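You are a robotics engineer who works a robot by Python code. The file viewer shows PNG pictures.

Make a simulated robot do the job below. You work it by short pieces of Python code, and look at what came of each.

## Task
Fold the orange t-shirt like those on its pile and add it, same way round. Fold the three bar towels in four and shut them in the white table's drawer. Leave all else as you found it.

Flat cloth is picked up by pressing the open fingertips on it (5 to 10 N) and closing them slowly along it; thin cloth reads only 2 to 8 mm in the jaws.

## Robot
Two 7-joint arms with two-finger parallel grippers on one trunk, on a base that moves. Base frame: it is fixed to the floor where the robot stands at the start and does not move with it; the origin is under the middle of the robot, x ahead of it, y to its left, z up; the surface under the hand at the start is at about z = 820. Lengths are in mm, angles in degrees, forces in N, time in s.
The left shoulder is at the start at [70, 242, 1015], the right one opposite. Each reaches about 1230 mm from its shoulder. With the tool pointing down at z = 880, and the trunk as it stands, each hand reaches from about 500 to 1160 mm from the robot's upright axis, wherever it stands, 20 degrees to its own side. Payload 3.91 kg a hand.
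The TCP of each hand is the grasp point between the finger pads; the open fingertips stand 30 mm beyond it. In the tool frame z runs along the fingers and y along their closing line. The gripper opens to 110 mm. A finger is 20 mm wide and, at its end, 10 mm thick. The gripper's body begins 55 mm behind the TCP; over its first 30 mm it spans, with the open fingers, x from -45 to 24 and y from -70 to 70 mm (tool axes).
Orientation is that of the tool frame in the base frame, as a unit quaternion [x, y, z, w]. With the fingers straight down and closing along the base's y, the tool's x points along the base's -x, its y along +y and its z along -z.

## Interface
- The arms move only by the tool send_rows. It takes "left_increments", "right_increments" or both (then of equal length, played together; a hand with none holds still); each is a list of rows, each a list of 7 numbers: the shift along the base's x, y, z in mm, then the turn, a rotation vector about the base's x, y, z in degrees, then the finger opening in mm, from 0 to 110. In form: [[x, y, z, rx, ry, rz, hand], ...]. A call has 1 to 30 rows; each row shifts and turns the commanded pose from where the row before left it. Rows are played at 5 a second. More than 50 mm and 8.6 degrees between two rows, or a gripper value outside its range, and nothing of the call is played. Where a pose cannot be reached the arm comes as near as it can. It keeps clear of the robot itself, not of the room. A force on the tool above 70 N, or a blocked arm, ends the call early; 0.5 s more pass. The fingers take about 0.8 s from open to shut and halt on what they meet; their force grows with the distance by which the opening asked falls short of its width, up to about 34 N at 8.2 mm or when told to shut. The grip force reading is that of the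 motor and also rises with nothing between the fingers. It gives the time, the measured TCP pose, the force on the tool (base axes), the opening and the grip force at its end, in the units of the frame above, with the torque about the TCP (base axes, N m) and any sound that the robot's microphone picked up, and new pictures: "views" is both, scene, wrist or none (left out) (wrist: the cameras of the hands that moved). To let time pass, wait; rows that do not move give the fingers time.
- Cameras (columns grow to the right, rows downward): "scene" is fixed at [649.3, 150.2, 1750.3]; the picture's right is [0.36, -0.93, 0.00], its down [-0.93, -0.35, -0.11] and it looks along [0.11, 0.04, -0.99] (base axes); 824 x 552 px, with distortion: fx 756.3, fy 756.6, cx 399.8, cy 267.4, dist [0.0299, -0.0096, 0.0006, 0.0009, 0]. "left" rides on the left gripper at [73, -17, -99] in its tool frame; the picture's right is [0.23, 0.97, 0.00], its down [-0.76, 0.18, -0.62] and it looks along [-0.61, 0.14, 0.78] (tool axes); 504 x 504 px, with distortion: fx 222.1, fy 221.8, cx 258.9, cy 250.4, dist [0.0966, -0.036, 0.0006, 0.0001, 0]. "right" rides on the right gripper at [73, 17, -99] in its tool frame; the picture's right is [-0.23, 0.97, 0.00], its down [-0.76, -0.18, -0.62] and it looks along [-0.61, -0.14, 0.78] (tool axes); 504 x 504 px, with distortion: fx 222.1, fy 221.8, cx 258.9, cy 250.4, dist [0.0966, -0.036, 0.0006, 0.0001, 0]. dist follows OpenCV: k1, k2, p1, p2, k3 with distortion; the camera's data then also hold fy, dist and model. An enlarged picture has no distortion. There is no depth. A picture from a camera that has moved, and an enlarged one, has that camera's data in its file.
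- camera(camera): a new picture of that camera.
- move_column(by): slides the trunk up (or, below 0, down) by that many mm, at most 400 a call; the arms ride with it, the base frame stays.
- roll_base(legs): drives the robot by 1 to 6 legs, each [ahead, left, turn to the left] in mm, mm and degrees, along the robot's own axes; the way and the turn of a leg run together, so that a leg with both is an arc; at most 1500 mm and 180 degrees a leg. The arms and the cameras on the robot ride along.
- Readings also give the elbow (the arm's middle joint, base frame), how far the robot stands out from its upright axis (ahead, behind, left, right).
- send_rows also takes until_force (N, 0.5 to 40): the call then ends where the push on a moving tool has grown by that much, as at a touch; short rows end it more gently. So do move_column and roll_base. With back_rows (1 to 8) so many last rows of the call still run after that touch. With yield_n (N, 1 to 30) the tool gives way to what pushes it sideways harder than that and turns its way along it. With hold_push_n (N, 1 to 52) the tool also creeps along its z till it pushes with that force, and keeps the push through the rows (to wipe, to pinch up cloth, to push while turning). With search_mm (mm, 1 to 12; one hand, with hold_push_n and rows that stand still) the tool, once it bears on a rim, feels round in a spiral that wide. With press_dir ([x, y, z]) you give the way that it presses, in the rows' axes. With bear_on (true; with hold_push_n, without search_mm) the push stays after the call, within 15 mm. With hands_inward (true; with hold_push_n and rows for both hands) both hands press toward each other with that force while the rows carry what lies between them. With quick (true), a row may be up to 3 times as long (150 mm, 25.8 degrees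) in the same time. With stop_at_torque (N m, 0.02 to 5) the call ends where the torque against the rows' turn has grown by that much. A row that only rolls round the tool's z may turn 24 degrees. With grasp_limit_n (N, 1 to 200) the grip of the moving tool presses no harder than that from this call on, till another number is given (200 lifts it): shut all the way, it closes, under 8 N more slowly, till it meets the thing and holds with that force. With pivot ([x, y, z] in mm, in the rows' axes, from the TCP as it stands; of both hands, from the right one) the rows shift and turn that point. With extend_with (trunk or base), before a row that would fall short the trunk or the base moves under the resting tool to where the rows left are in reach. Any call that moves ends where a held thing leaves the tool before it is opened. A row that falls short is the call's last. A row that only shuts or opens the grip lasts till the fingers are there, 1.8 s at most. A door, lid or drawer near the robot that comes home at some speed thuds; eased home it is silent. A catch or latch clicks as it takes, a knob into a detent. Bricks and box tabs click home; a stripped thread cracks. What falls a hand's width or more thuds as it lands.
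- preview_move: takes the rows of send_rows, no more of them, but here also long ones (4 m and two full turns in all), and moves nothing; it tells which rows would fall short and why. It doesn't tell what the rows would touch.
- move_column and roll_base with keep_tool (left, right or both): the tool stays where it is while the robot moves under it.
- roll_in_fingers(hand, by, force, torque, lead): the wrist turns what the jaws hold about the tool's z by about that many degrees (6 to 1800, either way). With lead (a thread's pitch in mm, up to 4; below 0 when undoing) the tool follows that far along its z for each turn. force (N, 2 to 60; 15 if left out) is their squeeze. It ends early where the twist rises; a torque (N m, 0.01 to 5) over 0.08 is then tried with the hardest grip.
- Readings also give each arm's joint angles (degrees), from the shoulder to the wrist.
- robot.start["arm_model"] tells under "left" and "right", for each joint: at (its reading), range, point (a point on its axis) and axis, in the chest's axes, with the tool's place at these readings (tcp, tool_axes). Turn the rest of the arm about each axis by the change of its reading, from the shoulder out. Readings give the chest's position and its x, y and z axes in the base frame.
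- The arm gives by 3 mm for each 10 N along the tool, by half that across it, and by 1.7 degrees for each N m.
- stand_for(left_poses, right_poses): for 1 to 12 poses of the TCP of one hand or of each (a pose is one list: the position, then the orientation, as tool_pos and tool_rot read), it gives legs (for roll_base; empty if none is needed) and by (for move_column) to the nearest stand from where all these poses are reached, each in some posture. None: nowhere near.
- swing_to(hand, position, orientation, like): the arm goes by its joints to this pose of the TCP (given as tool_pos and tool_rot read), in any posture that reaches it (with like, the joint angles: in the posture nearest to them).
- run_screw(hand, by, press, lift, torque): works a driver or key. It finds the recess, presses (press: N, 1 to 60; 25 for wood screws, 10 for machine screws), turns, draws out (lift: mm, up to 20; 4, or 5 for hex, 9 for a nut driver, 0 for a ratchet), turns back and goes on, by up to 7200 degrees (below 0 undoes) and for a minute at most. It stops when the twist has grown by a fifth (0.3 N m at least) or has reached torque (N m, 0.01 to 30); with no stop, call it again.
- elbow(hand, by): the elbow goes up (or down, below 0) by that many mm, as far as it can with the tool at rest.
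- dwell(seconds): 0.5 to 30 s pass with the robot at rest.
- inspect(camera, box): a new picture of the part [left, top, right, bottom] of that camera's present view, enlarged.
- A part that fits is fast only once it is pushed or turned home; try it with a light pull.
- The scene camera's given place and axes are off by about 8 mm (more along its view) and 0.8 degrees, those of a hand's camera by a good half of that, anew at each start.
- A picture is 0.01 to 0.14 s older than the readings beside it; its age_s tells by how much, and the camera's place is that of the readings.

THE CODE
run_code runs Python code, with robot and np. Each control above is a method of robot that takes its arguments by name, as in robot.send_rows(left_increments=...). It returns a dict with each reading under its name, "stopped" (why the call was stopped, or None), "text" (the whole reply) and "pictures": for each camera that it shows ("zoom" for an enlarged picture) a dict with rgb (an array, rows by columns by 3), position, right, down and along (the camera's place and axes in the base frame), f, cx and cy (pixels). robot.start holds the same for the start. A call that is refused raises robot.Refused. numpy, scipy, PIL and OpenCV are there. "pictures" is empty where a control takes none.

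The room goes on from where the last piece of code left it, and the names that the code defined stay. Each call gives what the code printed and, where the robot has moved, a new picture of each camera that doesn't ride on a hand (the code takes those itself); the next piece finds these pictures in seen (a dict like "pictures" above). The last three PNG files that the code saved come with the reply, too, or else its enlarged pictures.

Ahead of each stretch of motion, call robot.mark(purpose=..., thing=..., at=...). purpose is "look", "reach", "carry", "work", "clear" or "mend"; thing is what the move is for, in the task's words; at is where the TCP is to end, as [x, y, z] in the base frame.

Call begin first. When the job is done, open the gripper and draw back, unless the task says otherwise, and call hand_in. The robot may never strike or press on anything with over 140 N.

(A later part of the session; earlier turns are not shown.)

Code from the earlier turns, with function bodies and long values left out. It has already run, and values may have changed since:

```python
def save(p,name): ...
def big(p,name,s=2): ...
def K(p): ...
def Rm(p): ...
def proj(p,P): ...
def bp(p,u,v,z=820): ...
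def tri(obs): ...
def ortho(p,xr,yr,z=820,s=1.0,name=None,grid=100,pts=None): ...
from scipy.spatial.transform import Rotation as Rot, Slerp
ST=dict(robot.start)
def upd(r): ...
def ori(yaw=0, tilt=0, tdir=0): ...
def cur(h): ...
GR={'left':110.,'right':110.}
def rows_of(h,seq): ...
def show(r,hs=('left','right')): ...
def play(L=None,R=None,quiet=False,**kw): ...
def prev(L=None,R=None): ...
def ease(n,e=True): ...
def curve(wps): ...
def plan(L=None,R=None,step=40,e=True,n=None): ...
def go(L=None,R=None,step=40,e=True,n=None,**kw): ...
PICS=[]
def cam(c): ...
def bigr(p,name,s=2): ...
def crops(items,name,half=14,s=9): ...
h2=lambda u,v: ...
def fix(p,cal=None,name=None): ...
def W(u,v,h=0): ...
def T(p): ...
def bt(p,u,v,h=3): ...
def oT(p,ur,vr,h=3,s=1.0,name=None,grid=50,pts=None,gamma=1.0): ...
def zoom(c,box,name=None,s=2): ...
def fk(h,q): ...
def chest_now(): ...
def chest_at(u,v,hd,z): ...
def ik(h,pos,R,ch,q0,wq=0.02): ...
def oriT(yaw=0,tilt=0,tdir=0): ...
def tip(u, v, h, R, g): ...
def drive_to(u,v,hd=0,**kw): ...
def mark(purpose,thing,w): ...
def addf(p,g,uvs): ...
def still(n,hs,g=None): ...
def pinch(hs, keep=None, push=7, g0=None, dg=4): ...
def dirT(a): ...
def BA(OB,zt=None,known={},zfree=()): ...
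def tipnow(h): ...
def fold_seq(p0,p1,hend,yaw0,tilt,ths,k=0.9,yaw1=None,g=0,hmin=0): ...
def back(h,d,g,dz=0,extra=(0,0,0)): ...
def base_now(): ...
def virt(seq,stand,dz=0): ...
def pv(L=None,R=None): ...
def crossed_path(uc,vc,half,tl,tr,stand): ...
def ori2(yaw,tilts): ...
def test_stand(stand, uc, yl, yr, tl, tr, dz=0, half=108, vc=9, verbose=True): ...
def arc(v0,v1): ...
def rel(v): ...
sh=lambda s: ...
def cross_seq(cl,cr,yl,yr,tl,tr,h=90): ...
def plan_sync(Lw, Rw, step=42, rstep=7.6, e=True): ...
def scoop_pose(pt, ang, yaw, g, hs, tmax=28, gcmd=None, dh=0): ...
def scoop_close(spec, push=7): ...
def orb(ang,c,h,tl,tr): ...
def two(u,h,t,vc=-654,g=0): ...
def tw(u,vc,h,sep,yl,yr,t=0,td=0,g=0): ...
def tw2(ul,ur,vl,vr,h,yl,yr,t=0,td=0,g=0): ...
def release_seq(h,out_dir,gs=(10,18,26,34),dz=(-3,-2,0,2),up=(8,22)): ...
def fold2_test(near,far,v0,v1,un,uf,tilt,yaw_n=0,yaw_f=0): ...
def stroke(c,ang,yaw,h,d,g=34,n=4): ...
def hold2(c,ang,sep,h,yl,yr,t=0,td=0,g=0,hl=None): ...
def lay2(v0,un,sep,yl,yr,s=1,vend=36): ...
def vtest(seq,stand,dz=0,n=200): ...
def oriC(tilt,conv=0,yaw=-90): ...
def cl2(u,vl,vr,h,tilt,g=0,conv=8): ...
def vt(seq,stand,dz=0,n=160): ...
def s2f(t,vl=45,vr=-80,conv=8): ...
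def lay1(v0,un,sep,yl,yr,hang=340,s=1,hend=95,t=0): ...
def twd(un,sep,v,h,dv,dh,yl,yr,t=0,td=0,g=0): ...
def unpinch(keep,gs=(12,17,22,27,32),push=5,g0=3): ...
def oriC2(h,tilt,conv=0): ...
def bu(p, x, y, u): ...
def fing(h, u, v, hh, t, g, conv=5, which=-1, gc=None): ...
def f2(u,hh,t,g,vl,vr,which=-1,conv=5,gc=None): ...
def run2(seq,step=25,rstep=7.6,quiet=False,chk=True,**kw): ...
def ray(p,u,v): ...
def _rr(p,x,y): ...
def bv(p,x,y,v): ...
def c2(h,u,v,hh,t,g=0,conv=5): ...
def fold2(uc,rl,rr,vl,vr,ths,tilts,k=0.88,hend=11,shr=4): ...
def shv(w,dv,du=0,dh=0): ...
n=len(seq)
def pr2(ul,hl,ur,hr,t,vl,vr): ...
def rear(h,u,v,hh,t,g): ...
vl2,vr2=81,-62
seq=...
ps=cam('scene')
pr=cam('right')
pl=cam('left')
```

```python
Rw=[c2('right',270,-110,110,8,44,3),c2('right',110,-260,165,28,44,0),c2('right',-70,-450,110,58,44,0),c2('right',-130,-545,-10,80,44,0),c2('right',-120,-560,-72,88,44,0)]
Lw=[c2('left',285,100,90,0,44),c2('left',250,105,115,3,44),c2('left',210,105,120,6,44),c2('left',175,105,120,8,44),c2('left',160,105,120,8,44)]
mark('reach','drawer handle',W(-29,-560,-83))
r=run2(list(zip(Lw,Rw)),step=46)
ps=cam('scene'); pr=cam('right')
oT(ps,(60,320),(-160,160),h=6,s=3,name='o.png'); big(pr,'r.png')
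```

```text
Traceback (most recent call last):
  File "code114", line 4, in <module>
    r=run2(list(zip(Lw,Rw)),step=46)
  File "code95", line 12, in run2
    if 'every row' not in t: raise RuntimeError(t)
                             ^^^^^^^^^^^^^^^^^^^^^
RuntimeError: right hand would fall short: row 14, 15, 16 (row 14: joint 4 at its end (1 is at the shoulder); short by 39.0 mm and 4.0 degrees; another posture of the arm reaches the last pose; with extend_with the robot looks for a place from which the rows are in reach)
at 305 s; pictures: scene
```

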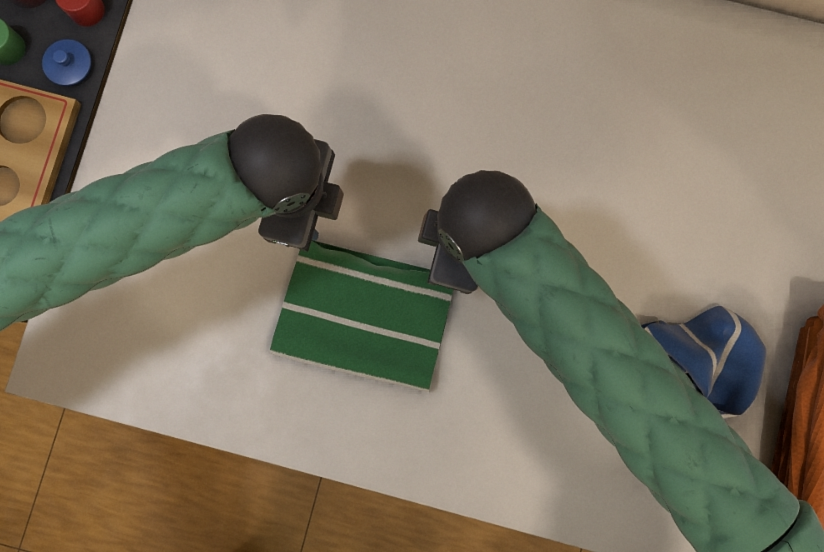

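```python
Rw=[c2('right',270,-110,110,8,44,3),c2('right',130,-290,160,24,44,0),c2('right',-30,-500,110,45,44,0),c2('right',-110,-560,-5,72,44,0),c2('right',-115,-560,-72,86,44,0)]
pull=[c2('right',-18,-560,-83,88,44,0),c2('right',-170,-560,-83,88,44,0),c2('right',-350,-560,-83,88,44,0)]
a,b=plan_sync([Lw[-1]]*8,Rw+pull,step=100,rstep=20); print(len(a),prev(None,b)['text'])
```

```text
PREVIEW every row is in reach
40 every row is in reach
at 305 s; pictures: scene
```

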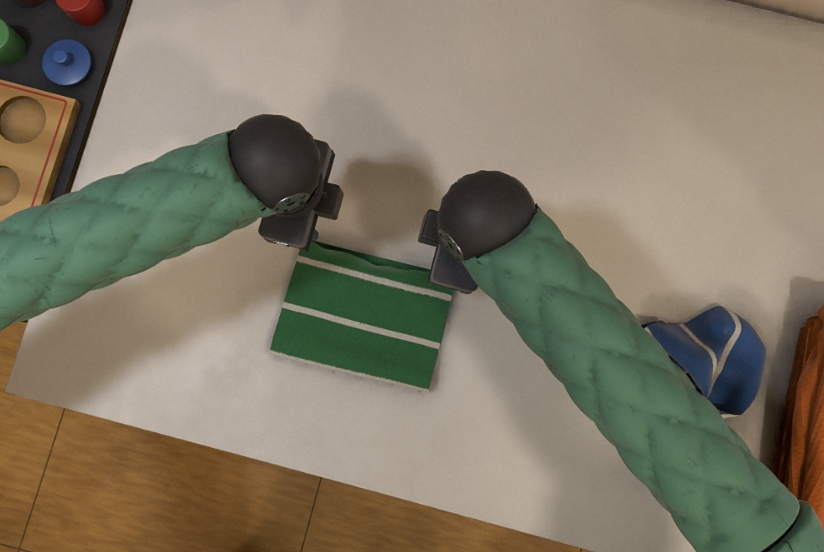

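```python
r=run2(list(zip(Lw,Rw)),step=46)
ps=cam('scene'); pr=cam('right'); Rh3=pr
oT(ps,(60,320),(-160,160),h=6,s=3,name='o.png'); big(pr,'r.png'); print(tipnow('right'))
```

```text
t 310.1 stopped None
  left [632.9, 289.8, 969.9] F [0.3, -0.1, -0.2] open 42.9 gf 0.1 J [83.7, 42.6, -88.0, 108.0, 79.7, -81.4, -24.2] elb [314.0, 717.0, 1173.0]
  right [401.9, -404.5, 749.8] F [-0.1, 0.0, -0.4] open 44.1 gf 0.1 J [77.2, 86.9, -144.7, 121.1, -72.9, -69.7, 54.5] elb [74.0, -676.0, 1177.0]
  >> left joints allow a turn about the tool's z of: [140.0, -200.0] | right joints allow a turn about the tool's z of: [110.0, -220.0]
[-115.5 -560.8  -72.3]
at 310 s; pictures: scene, o.png, r.png
```

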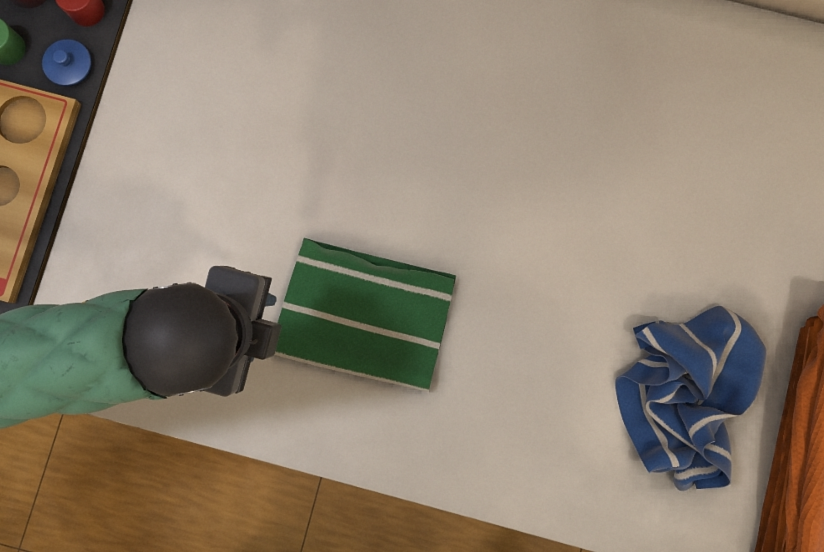

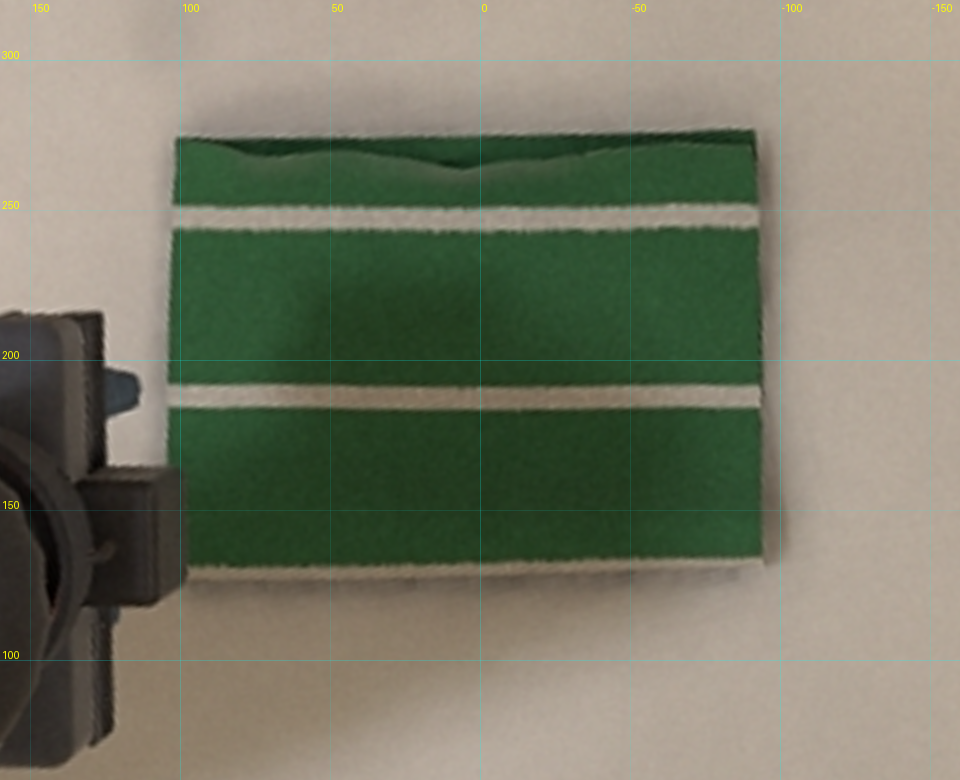

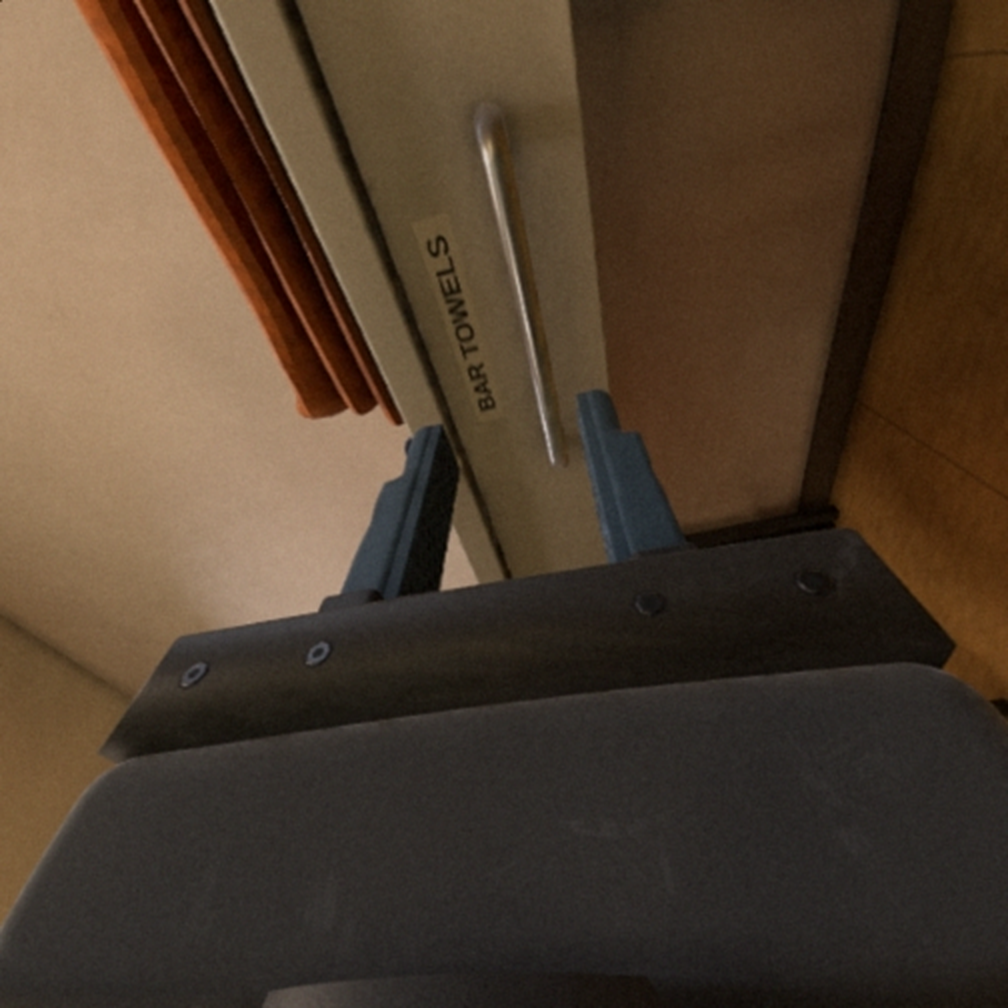

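```python
for pa,pb,pc in [((557,460),(337,430),(353,419)),((487,128),(312,496),(324,490))]:
    r=tri([(fix(Rh3),*h2(*pa)),(fix(PICS[83]),*h2(*pb)),(fix(PICS[92]),*h2(*pc))]); print(T(r[0]),np.round(r[1],1))
for px in [(487,128),(520,280),(557,460)]: print([np.round(bu(Rh3,*h2(*px),u),1) for u in (-25,-35)])
for px in [(300,20),(505,575),(570,10),(607,380)]: print('front',[np.round(bu(Rh3,*h2(*px),u),1) for u in (2,12)])
```

```text
[ -23.3 -487.6  -85.6] [4.2 2.4 1.9]
[ -18.6 -639.5  -86. ] [2.2 2.2 0.1]
[array([ -25. , -637.9,  -87.3]), array([ -35. , -637.8,  -87. ])]
[array([ -25. , -585.4,  -88. ]), array([ -35. , -587.7,  -87.7])]
[array([ -25. , -484.4,  -87.8]), array([ -35. , -491.2,  -87.4])]
front [array([   2. , -681.9,  -29.1]), array([  12. , -683.7,  -27.1])]
front [array([   2. , -366.8,  -27. ]), array([  12. , -356.1,  -24.9])]
front [array([   2. , -662.9, -127.6]), array([  12. , -664. , -129.4])]
front [array([   2. , -513.9, -127.5]), array([  12. , -509. , -129.4])]
at 310 s; pictures: none, as the robot has not moved
```

```python
Lw=[cur('left')]*2
Rw=[c2('right',-60,-563,-86,89,36,0),c2('right',-7,-563,-87.5,90,32,0)]
mark('reach','drawer handle',Rw[-1])
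a,b=plan_sync(Lw,Rw,step=28); r=play(None,b,quiet=True)
r=robot.send_rows(right_increments=[[0,0,0,0,0,0,0]]); upd(r); GR['right']=0; show(r)
pr=cam('right'); big(pr,'r.png')
mark('work','drawer',W(-230,-563,-87.5))
d=-np.array(dirT(0))
rows=[[float(d[0]*s),float(d[1]*s),0,0,0,0,0] for s in [4,8,12,16,20,22,22,22,20,18,14,12]]
r=robot.send_rows(right_increments=rows,yield_n=6); upd(r); show(r); print(tipnow('right')); print(r['text'][-400:])
pr2_=cam('right'); big(pr2_,'r2.png'); pl=cam('left'); big(pl,'l.png')
```

```text
t 313.8 stopped None
  left [633.3, 289.5, 969.6] F [0.0, -0.3, -0.2] open 42.9 gf 0.1 J [83.8, 42.7, -88.0, 108.2, 79.7, -81.4, -24.1] elb [313.0, 718.0, 1173.0]
  right [509.9, -395.0, 732.0] F [-0.3, 0.6, -2.6] open 11.7 gf 33.8 J [62.1, 79.2, -122.9, 112.0, -69.2, -67.9, 56.2] elb [137.0, -657.0, 1138.0]
  >> right joints allow a turn about the tool's z of: [110.0, -230.0]
t 316.6 stopped None
  left [632.7, 289.8, 970.0] F [0.1, -0.1, -0.1] open 42.9 gf 0.3 J [83.8, 42.7, -88.0, 108.1, 79.7, -81.4, -24.2] elb [313.0, 718.0, 1173.0]
  right [321.8, -413.9, 732.0] F [2.1, 1.0, -3.7] open 11.7 gf 33.8 J [49.3, 87.5, -126.2, 120.6, -82.0, -80.1, 56.7] elb [58.0, -678.0, 1166.0]
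  >> right joints allow a turn about the tool's z of: [110.0, -230.0]
[-196.  -561.8  -87.9]
es: [49.3, 87.5, -126.2, 120.6, -82.0, -80.1, 56.7]
right_elbow: [58.0, -678.0, 1166.0]
right joints allow a turn about the tool's z of: [110.0, -230.0]
trunk travel left (down, up): [-663.0, 277.0]
robot x, y, heading: [-114.3, 89.5, 5.8]
stands out: [810.0, 270.0, 660.0, 870.0]
chest position: [-107.6, 87.3, 1216.4]
chest axes: [[0.995, 0.1, -0.007], [-0.1, 0.995, 0.0028], [0.0073, -0.002, 1.0]]
at 317 s; pictures: scene, r.png, r2.png, l.png
```

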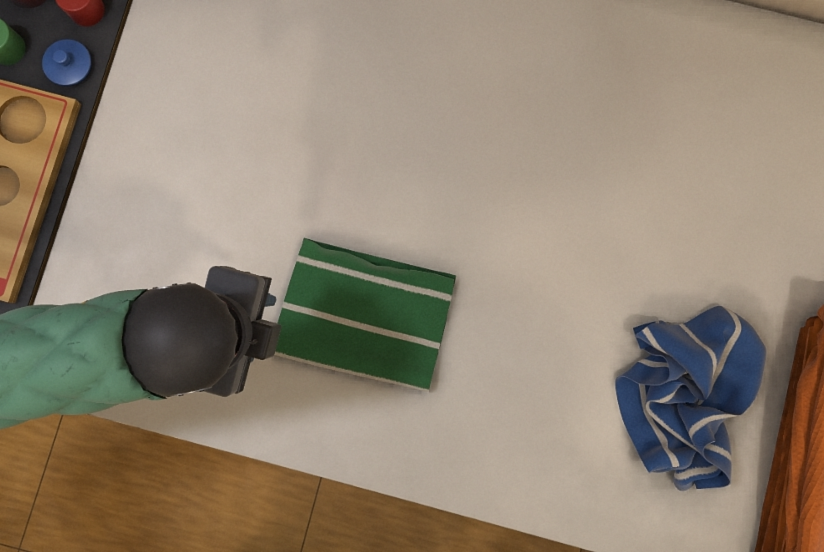

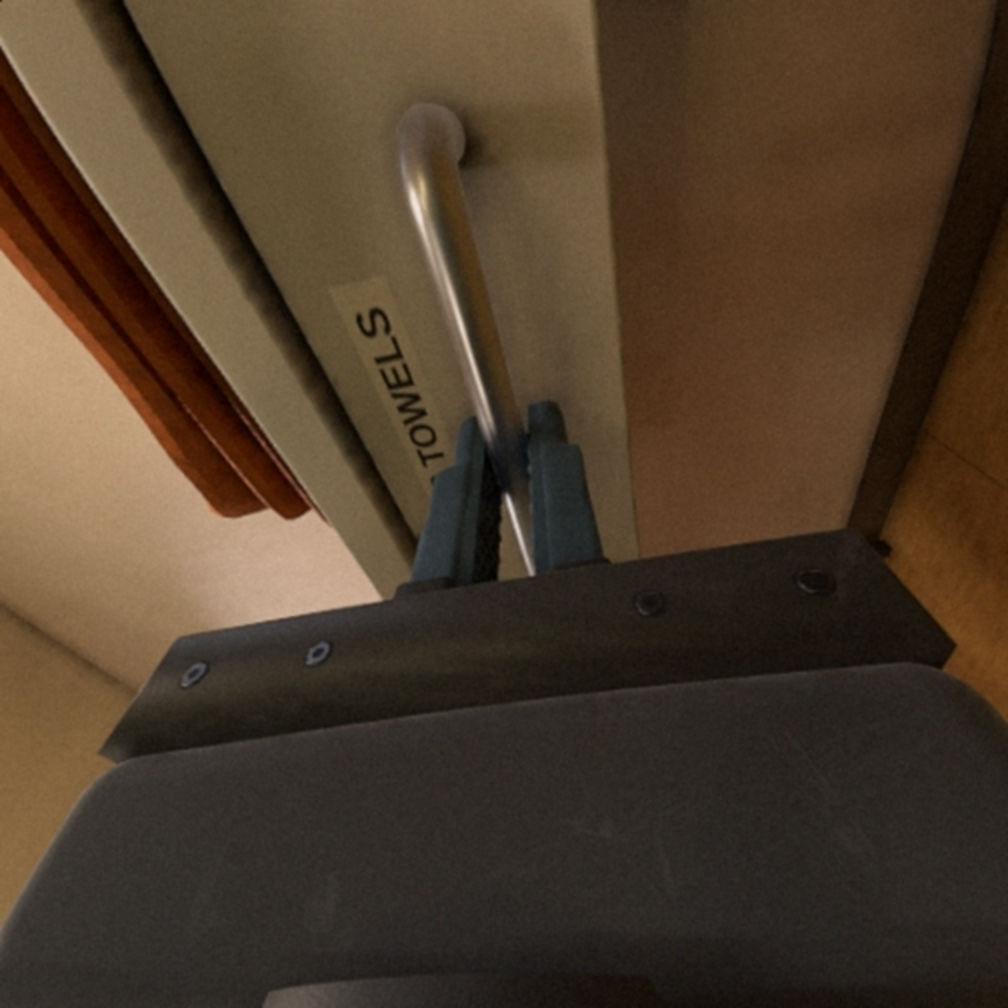

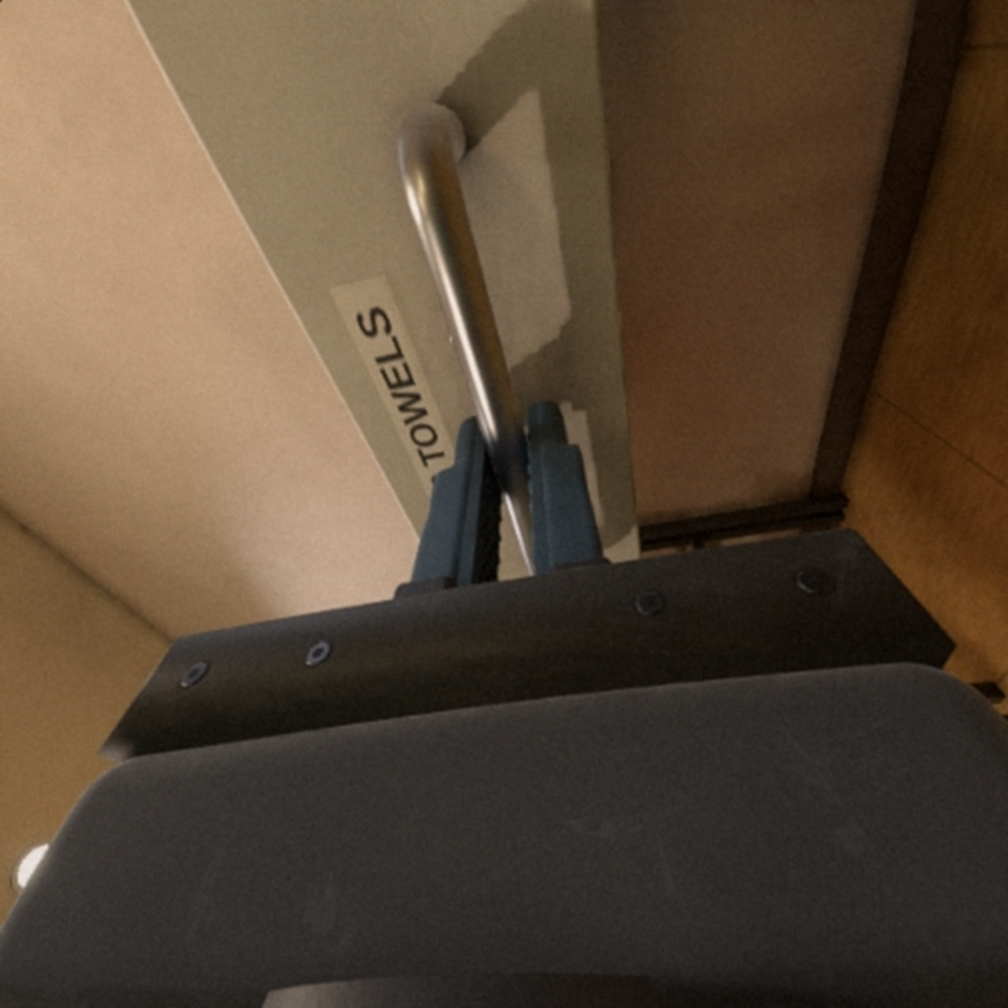

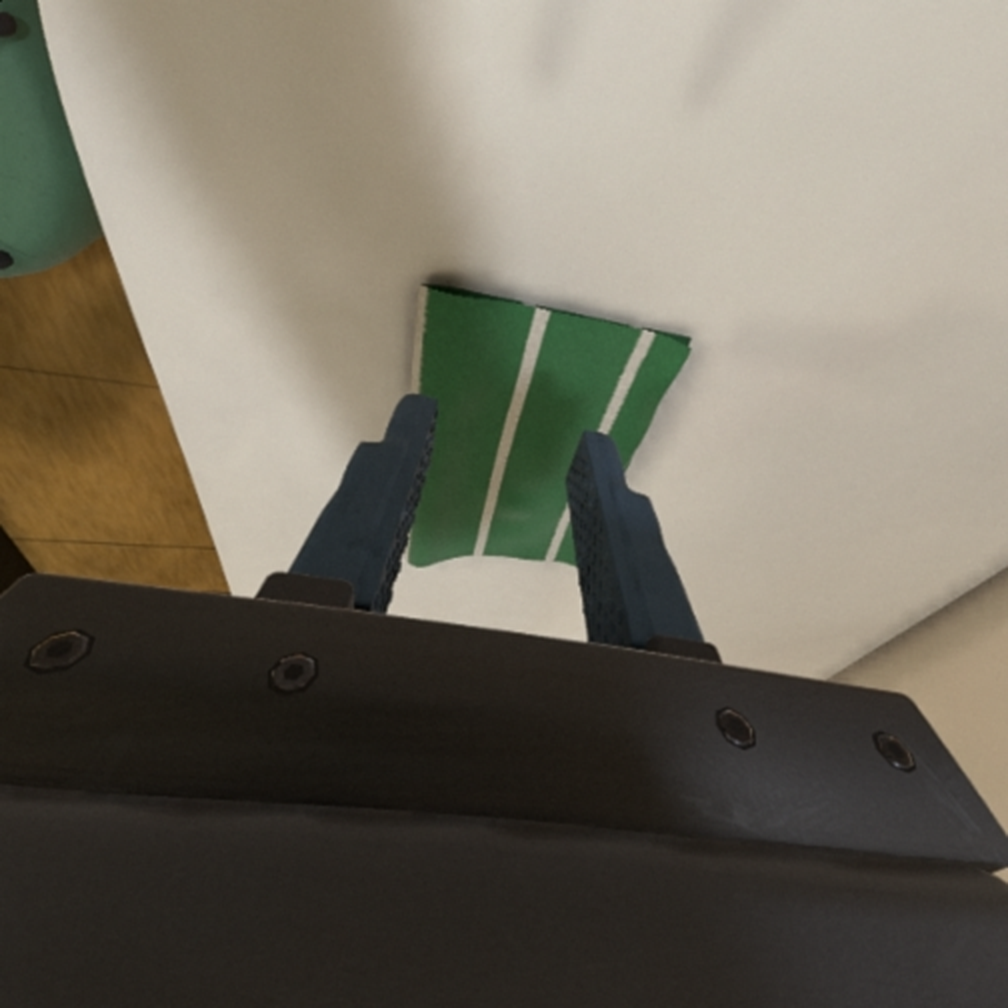

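```python
mark('work','drawer',W(-346,-563,-87.5))
rows=[[float(d[0]*s),float(d[1]*s),0,0,0,0,0] for s in [20]*6]
print(prev(None,rows)['text'])
r=robot.send_rows(right_increments=rows,yield_n=6,until_force=10); upd(r); show(r); print(tipnow('right'))
```

```text
Traceback (most recent call last):
  File "code119", line 3, in <module>
    print(prev(None,rows)['text'])
          ~~~~^^^^^^^^^^^
  File "code4", line 51, in prev
    if R: a['right_increments']=rows_of('right',thin(R))
                                ~~~~~~~^^^^^^^^^^^^^^^^^
  File "code4", line 17, in rows_of
    for q,s,g in seq:
        ^^^^^
ValueError: too many values to unpack (expected 3)
at 317 s; pictures: none, as the robot has not moved
```

```python
print(robot.preview_move(right_increments=rows)['text'][:200])
r=robot.send_rows(right_increments=rows,yield_n=6,until_force=10); upd(r); show(r); print(tipnow('right'))
```

```text
every row is in reach
t 321.7 stopped None
  left [632.9, 289.6, 969.9] F [0.1, -0.1, -0.3] open 42.9 gf 0.1 J [83.8, 42.6, -88.0, 108.0, 79.7, -81.4, -24.2] elb [314.0, 717.0, 1172.0]
  right [202.3, -425.9, 731.9] F [2.6, 2.7, -4.6] open 11.7 gf 34.5 J [40.1, 89.2, -130.3, 122.2, -90.1, -90.7, 57.1] elb [36.0, -682.0, 1174.0]
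  >> right joints allow a turn about the tool's z of: [110.0, -230.0]
[-316.1 -561.5  -88.1]
at 322 s; pictures: scene
```

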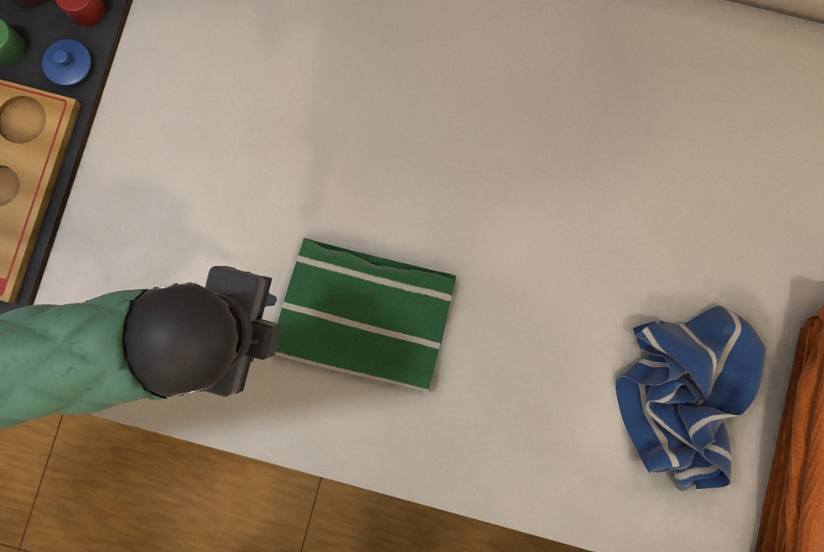

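```python
Rw=[c2('right',-318,-562,-88,90,34,0),c2('right',-356,-562,-84,88,38,0),c2('right',-352,-575,10,72,42,0),c2('right',-260,-590,70,42,44,0),c2('right',-150,-570,110,15,44,0)]
mark('clear','drawer handle',Rw[-1])
r=robot.send_rows(right_increments=[[0,0,0,0,0,0,34]]); upd(r); GR['right']=34
a,b=plan_sync([cur('left')]*4,Rw[1:],step=42); t=prev(None,b)['text']
if 'every row' in t: r=play(None,b)
pr=cam('right'); Dr1=pr; big(pr,'r.png')
```

```text
PREVIEW right hand would fall short: row 8, 9, 10, 11 (row 8: joint 4 at its end (1 is at the shoulder); short by 23.0 mm and 5.0 degrees; another posture of the arm reaches the last pose; with extend_with the robot looks for a place from which the rows are in reach)
at 324 s; pictures: scene, r.png
```

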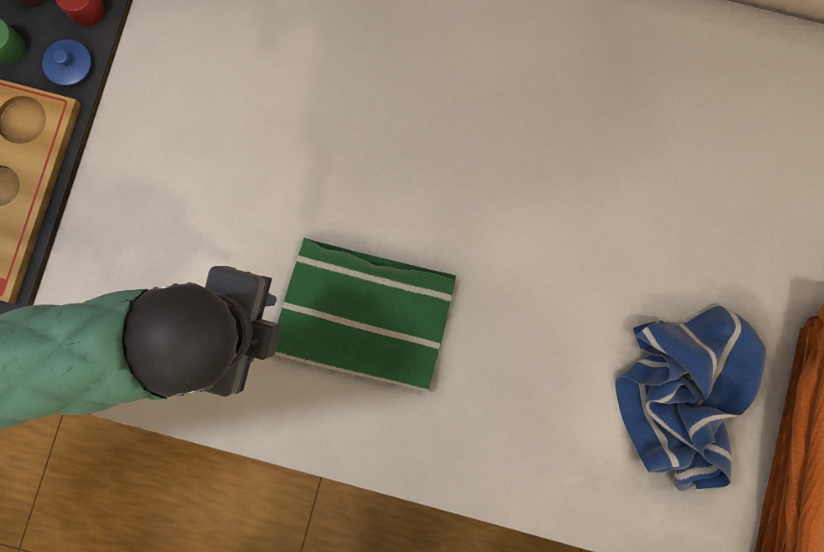

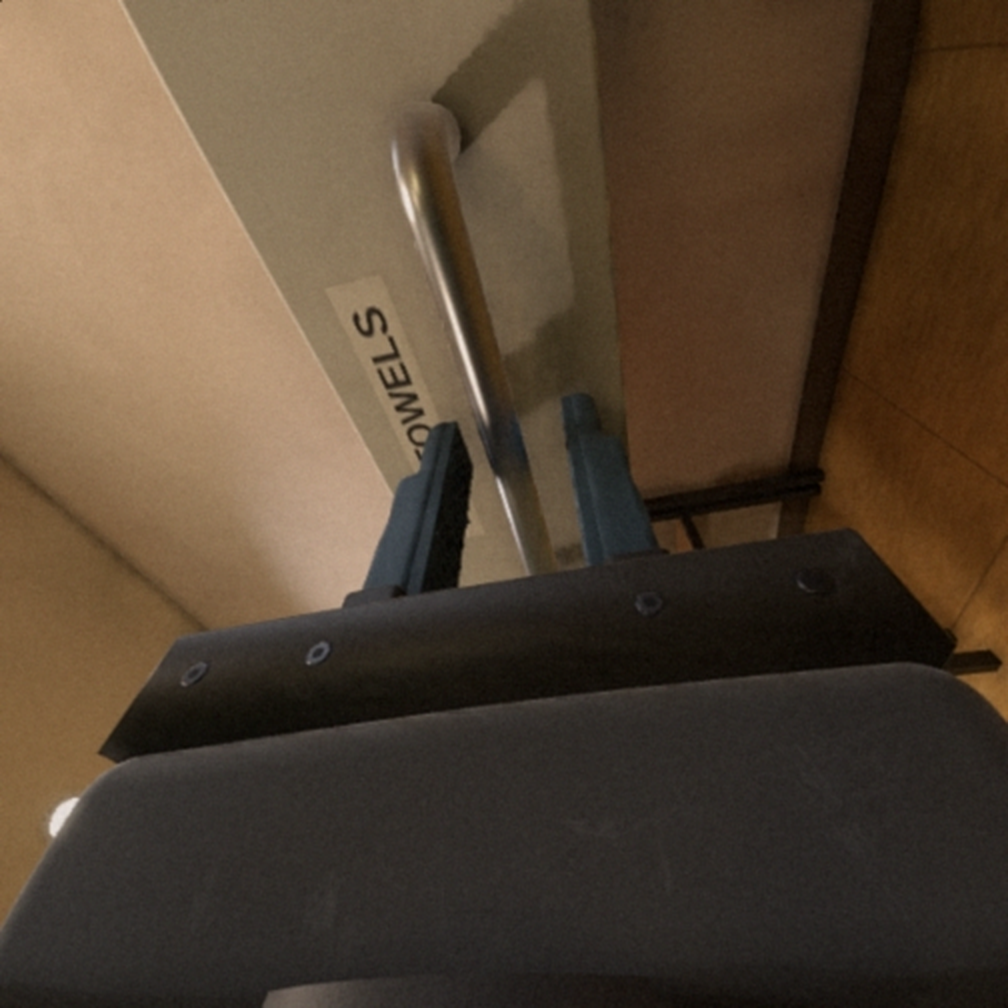

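```python
ok=False
for vv in (-620,-660,-700):
    Rw=[c2('right',-356,-564,-84,88,38,0),c2('right',-352,(-564+vv)/2,5,72,42,0),c2('right',-280,vv,25,50,44,0),c2('right',-190,vv+10,55,28,44,0),c2('right',-120,vv+50,95,10,44,0)]
    a,b=plan_sync([cur('left')]*5,Rw,step=42); t=prev(None,b)['text']
    if 'every row' in t: ok=True; break
print(vv,ok)
if ok:
    mark('clear','drawer handle',Rw[-1]); r=play(None,b)
pr=cam('right'); Dr1=pr; big(pr,'r.png')
```

```text
PREVIEW every row is in reach
-620 True
t 333.0 stopped None
  right [421.2, -411.9, 946.6] F [0.2, 0.2, -0.3] open 43.7 gf 0.1 J [47.8, 102.1, -63.4, 132.3, 79.4, -64.7, -55.2] elb [-17.0, -682.0, 1283.0]
  >> right joints allow a turn about the tool's z of: [220.0, -110.0]
at 333 s; pictures: scene, r.png
```

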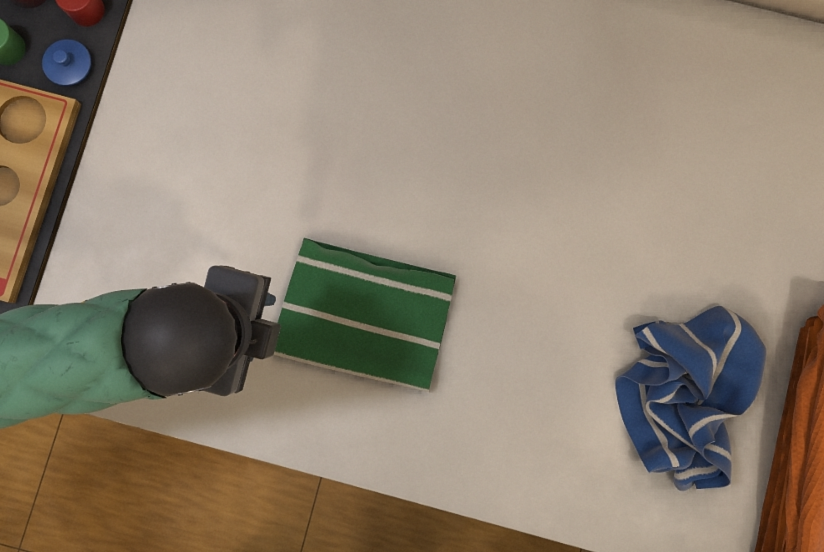

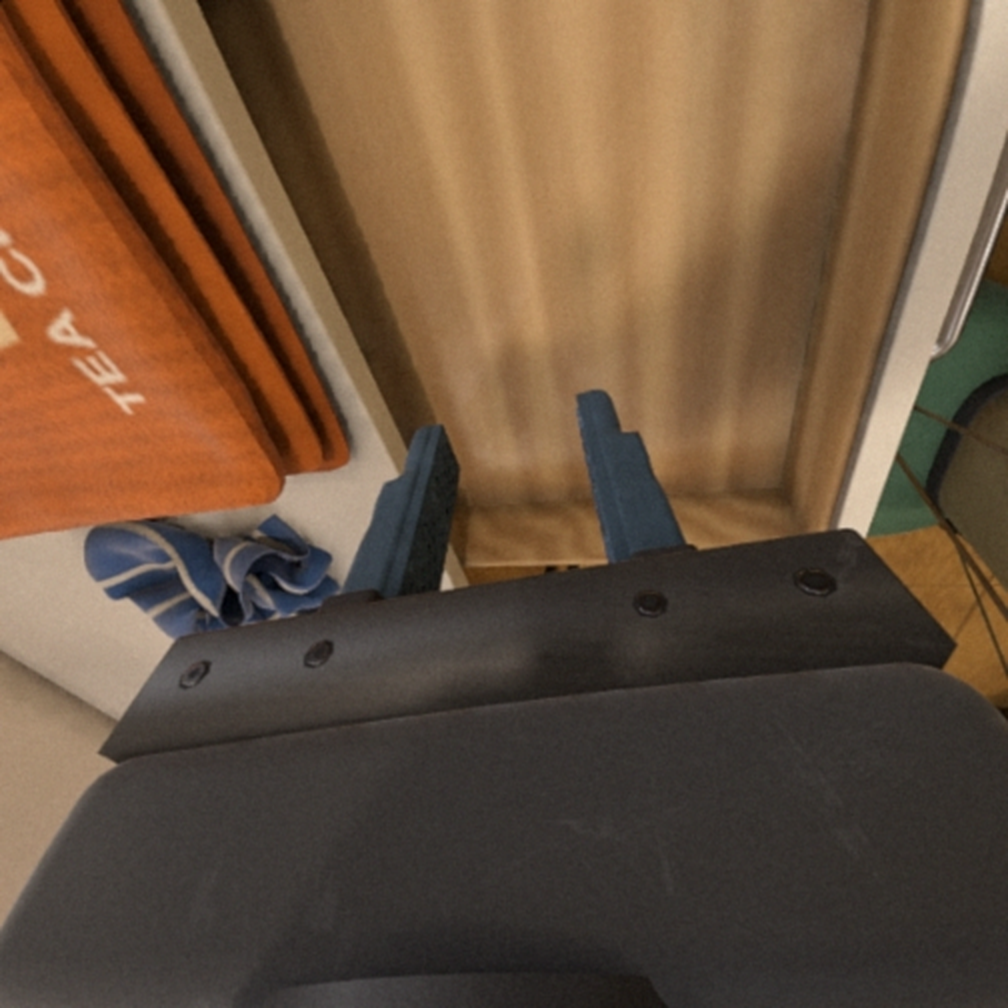

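```python
for nm,px,hs in [('floor L',(470,505),(-110,-120)),('floor L front',(785,490),(-110,-120)),('floor front',(822,280),(-110,-120)),('floor front',(868,10),(-110,-120)),('top L',(500,563),(-30,-40)),('front in top',(838,528),(-28,-40)),('front in top',(968,10),(-28,-40)),('front out top',(868,535),(-28,)),('front out top',(935,350),(-28,)),('handle end',(940,350),(-87,))]:
    print(nm,[np.round(bt(Dr1,*h2(*px),h=hh)) for hh in hs])
oT(Dr1,(-380,100),(-850,-250),h=-115,s=1.5,name='o.png')
# reach test: scoop at the crease and lay into the drawer from one stand
def dr2(u,vc,hh,t,sep=128,g=0,conv=5): return (c2('left',u,vc+sep/2,hh,t,g,conv),c2('right',u,vc-sep/2,hh,t,g,conv))
print(scoop_pose((130,60),0,-90,36,5)); print(T(scoop_pose((130,60),0,-90,36,5)[0]), np.round(Rot.from_euler('z',-5.85,degrees=True).apply(scoop_pose((130,60),0,-90,36,5)[1].as_matrix().T),2))
print(T(scoop_pose((130,60),0,-90,4,5)[0]), np.round(Rot.from_euler('z',-5.85,degrees=True).apply(scoop_pose((130,60),0,-90,4,5)[1].as_matrix().T),2))
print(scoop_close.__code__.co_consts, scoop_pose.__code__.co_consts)
```

```text
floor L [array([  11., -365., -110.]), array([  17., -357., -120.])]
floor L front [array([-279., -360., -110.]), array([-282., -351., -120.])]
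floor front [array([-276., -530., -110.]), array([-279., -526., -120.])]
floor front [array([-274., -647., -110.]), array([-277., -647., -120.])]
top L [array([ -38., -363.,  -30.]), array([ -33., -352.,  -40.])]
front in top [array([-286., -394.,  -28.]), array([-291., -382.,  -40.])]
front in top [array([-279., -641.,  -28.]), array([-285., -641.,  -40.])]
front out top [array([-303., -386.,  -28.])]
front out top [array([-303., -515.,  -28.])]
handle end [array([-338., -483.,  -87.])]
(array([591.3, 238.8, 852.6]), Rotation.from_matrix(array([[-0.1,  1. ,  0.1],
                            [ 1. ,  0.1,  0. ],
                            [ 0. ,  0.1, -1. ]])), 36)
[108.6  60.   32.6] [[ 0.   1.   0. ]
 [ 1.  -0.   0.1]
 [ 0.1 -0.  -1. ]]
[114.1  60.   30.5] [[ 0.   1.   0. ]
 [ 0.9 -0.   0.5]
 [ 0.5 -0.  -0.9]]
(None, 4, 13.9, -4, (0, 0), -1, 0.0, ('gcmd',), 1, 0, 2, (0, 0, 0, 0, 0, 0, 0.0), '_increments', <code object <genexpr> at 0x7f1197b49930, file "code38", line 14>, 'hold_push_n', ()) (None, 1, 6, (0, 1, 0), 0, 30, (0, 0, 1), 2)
at 333 s; pictures: o.png
```

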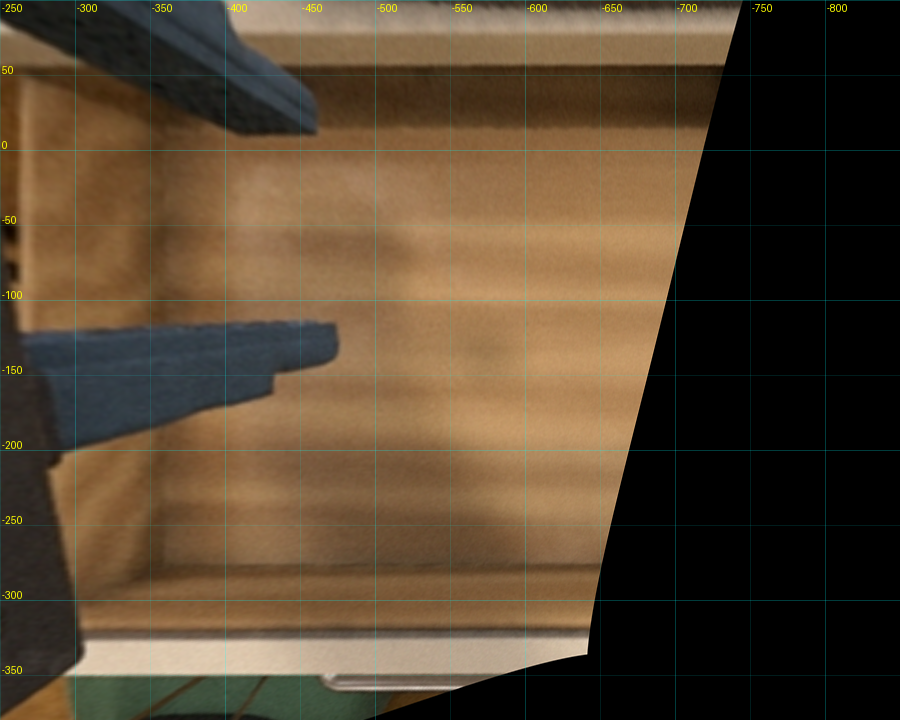

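```python
def sc(h,u,v,g=40,hs=6,dh=0,gcmd=None): return scoop_pose((u,v),0,-90 if h=='left' else 90,g,hs,28,gcmd=gcmd,dh=dh)
def dr2(u,vc,hh,t,sep=130,g=0,conv=0): return (c2('left',u,vc+sep/2,hh,t,g,conv),c2('right',u,vc-sep/2,hh,t,g,conv))
vc=-500
test=[(cur('left'),c2('right',60,-330,150,8,40,0)),(sc('left',166,70,dh=60),sc('right',166,-60,dh=60)),(sc('left',166,70),sc('right',166,-60)),dr2(200,5,150,10),dr2(60,-250,190,10),dr2(-40,vc,170,10),dr2(-35,vc,20,10),dr2(-90,vc,-30,20),dr2(-135,vc,-100,35),dr2(-160,vc,-90,35),dr2(-120,vc,30,20)]
for stand in [(-609,-17,0),(-610,-100,0),(-610,-180,0),(-610,-17,-12),(-610,-260,0)]:
    print(stand,vt(test,stand,0,200))
```

```text
(-609, -17, 0) (57, 'every row is in reach')
(-610, -100, 0) (59, 'every row is in reach')
(-610, -180, 0) (61, 'every row is in reach')
(-610, -17, -12) (60, 'every row is in reach')
(-610, -260, 0) (63, 'R fall short: row 28, 29, 30 (row 28: joint 4 at its end (1 is at the shoulder); short by 6.0 mm and 0.0 degrees; the last pose is in reach with the trunk moved by 50.0 mm; with extend_with the robot ')
at 333 s; pictures: scene
```

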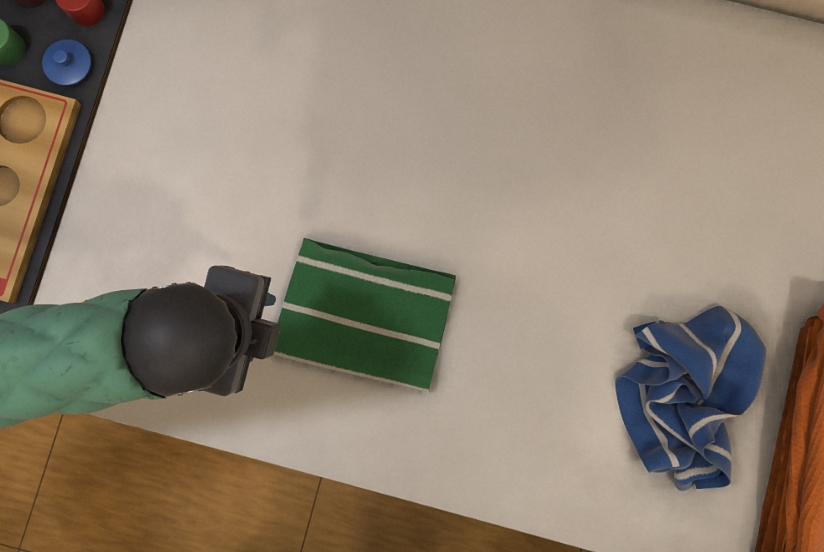

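```python
seq=[(cur('left')[:2]+(42,),c2('right',40,-350,150,8,42,0)),(sc('left',164,78,dh=75),sc('right',150,-130,dh=100)),(sc('left',165,70,dh=25),sc('right',166,-60,dh=28)),(sc('left',165,70,dh=5),sc('right',166,-60,dh=5))]
mark('reach','green bar towel',seq[-1][1])
r=run2(seq,step=44,quiet=True)
r=robot.send_rows(**still(5,['left','right']),hold_push_n=6); upd(r); show(r)
print(tipnow('left'),tipnow('right'))
zr=zoom('right',[140,90,400,300],'zr.png'); zl=zoom('left',[120,90,380,320],'zl.png')
```

```text
t 338.8 stopped None
  left [623.6, 251.5, 853.9] F [-1.9, -0.2, 7.3] open 39.8 gf 0.5 J [78.2, 36.9, -93.4, 105.7, 70.6, -79.8, -18.9] elb [342.0, 676.0, 1123.0]
  right [637.7, 121.9, 853.7] F [1.2, -0.4, 8.3] open 40.6 gf 0.1 J [59.5, 30.3, -69.7, 103.9, 58.0, -96.3, -24.0] elb [424.0, -344.0, 984.0]
  >> left joints allow a turn about the tool's z of: [150.0, -220.0] | right joints allow a turn about the tool's z of: [210.0, -150.0]
[145.8  69.3   4.1] [146.7 -61.1   3.9]
at 339 s; pictures: scene, zr.png, zl.png
```

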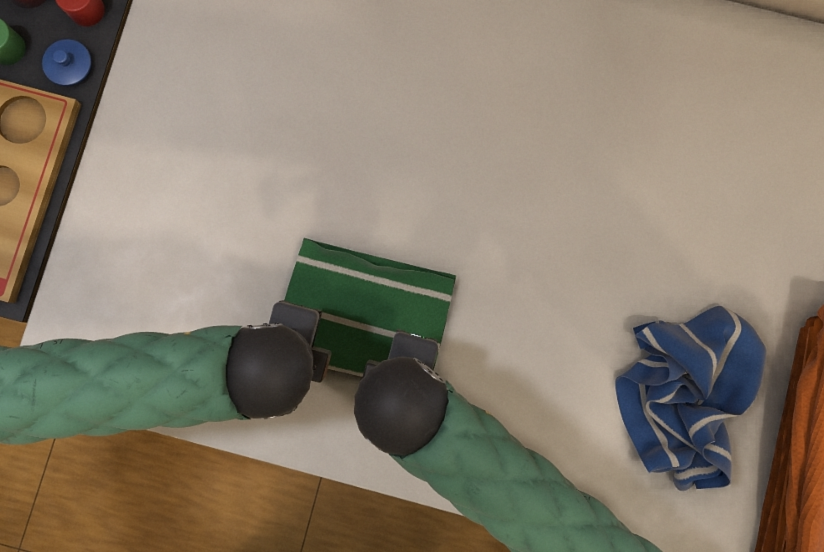

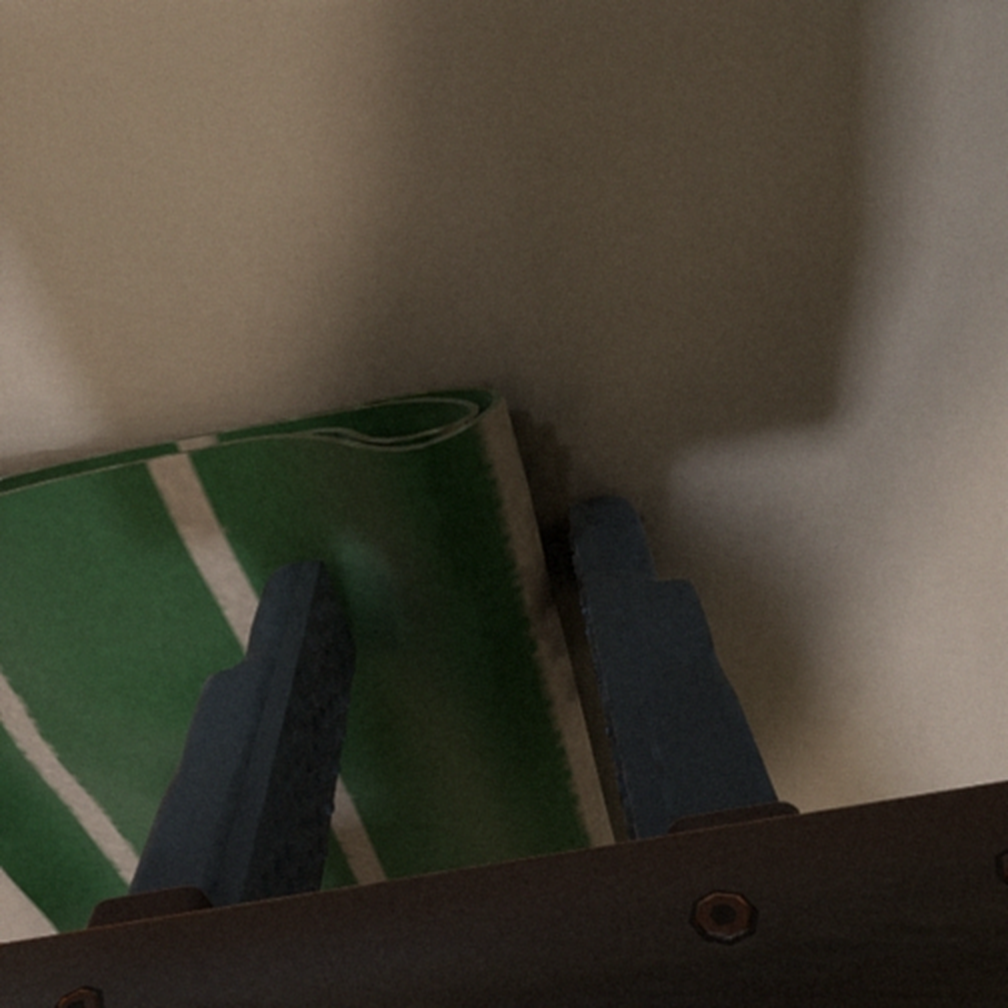

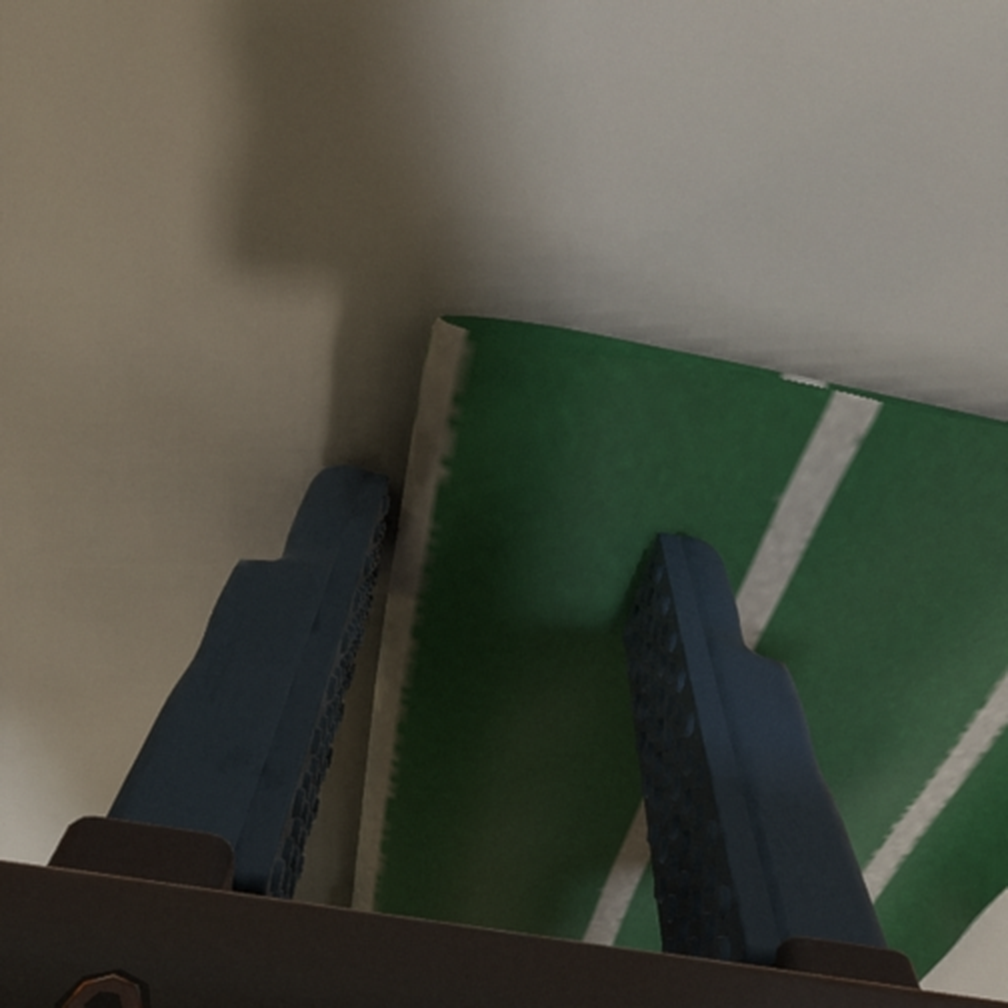

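```python
r=scoop_close({'left':(0,-90,6,28),'right':(0,90,6,28)})
show(r) if r else None
print(tipnow('left'),tipnow('right'),ST['left_opening'] if 'left_opening' in ST else '')
zr=zoom('right',[140,90,400,300],'zr.png'); zl=zoom('left',[120,90,380,320],'zl.png')
```

```text
t 341.1 stopped None
  left [630.6, 252.7, 853.9] F [-3.2, -1.4, 7.4] open 10.5 gf 31.2 J [77.6, 38.1, -94.6, 109.6, 57.0, -76.4, -13.3] elb [333.0, 685.0, 1119.0]
  right [644.7, 122.7, 853.5] F [-3.2, 0.6, 7.1] open 10.1 gf 31.7 J [59.0, 31.8, -71.6, 107.7, 46.9, -91.2, -21.8] elb [417.0, -357.0, 982.0]
  >> left joints allow a turn about the tool's z of: [180.0, -250.0] | right joints allow a turn about the tool's z of: [250.0, -170.0]
t 341.1 stopped None
  left [630.6, 252.7, 853.9] F [-3.2, -1.4, 7.4] open 10.5 gf 31.2 J [77.6, 38.1, -94.6, 109.6, 57.0, -76.4, -13.3] elb [333.0, 685.0, 1119.0]
  right [644.7, 122.7, 853.5] F [-3.2, 0.6, 7.1] open 10.1 gf 31.7 J [59.0, 31.8, -71.6, 107.7, 46.9, -91.2, -21.8] elb [417.0, -357.0, 982.0]
  >> left joints allow a turn about the tool's z of: [180.0, -250.0] | right joints allow a turn about the tool's z of: [250.0, -170.0]
[159.1  69.8   5.6] [159.8 -60.9   5.2] 10.5
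at 341 s; pictures: scene, zr.png, zl.png
```

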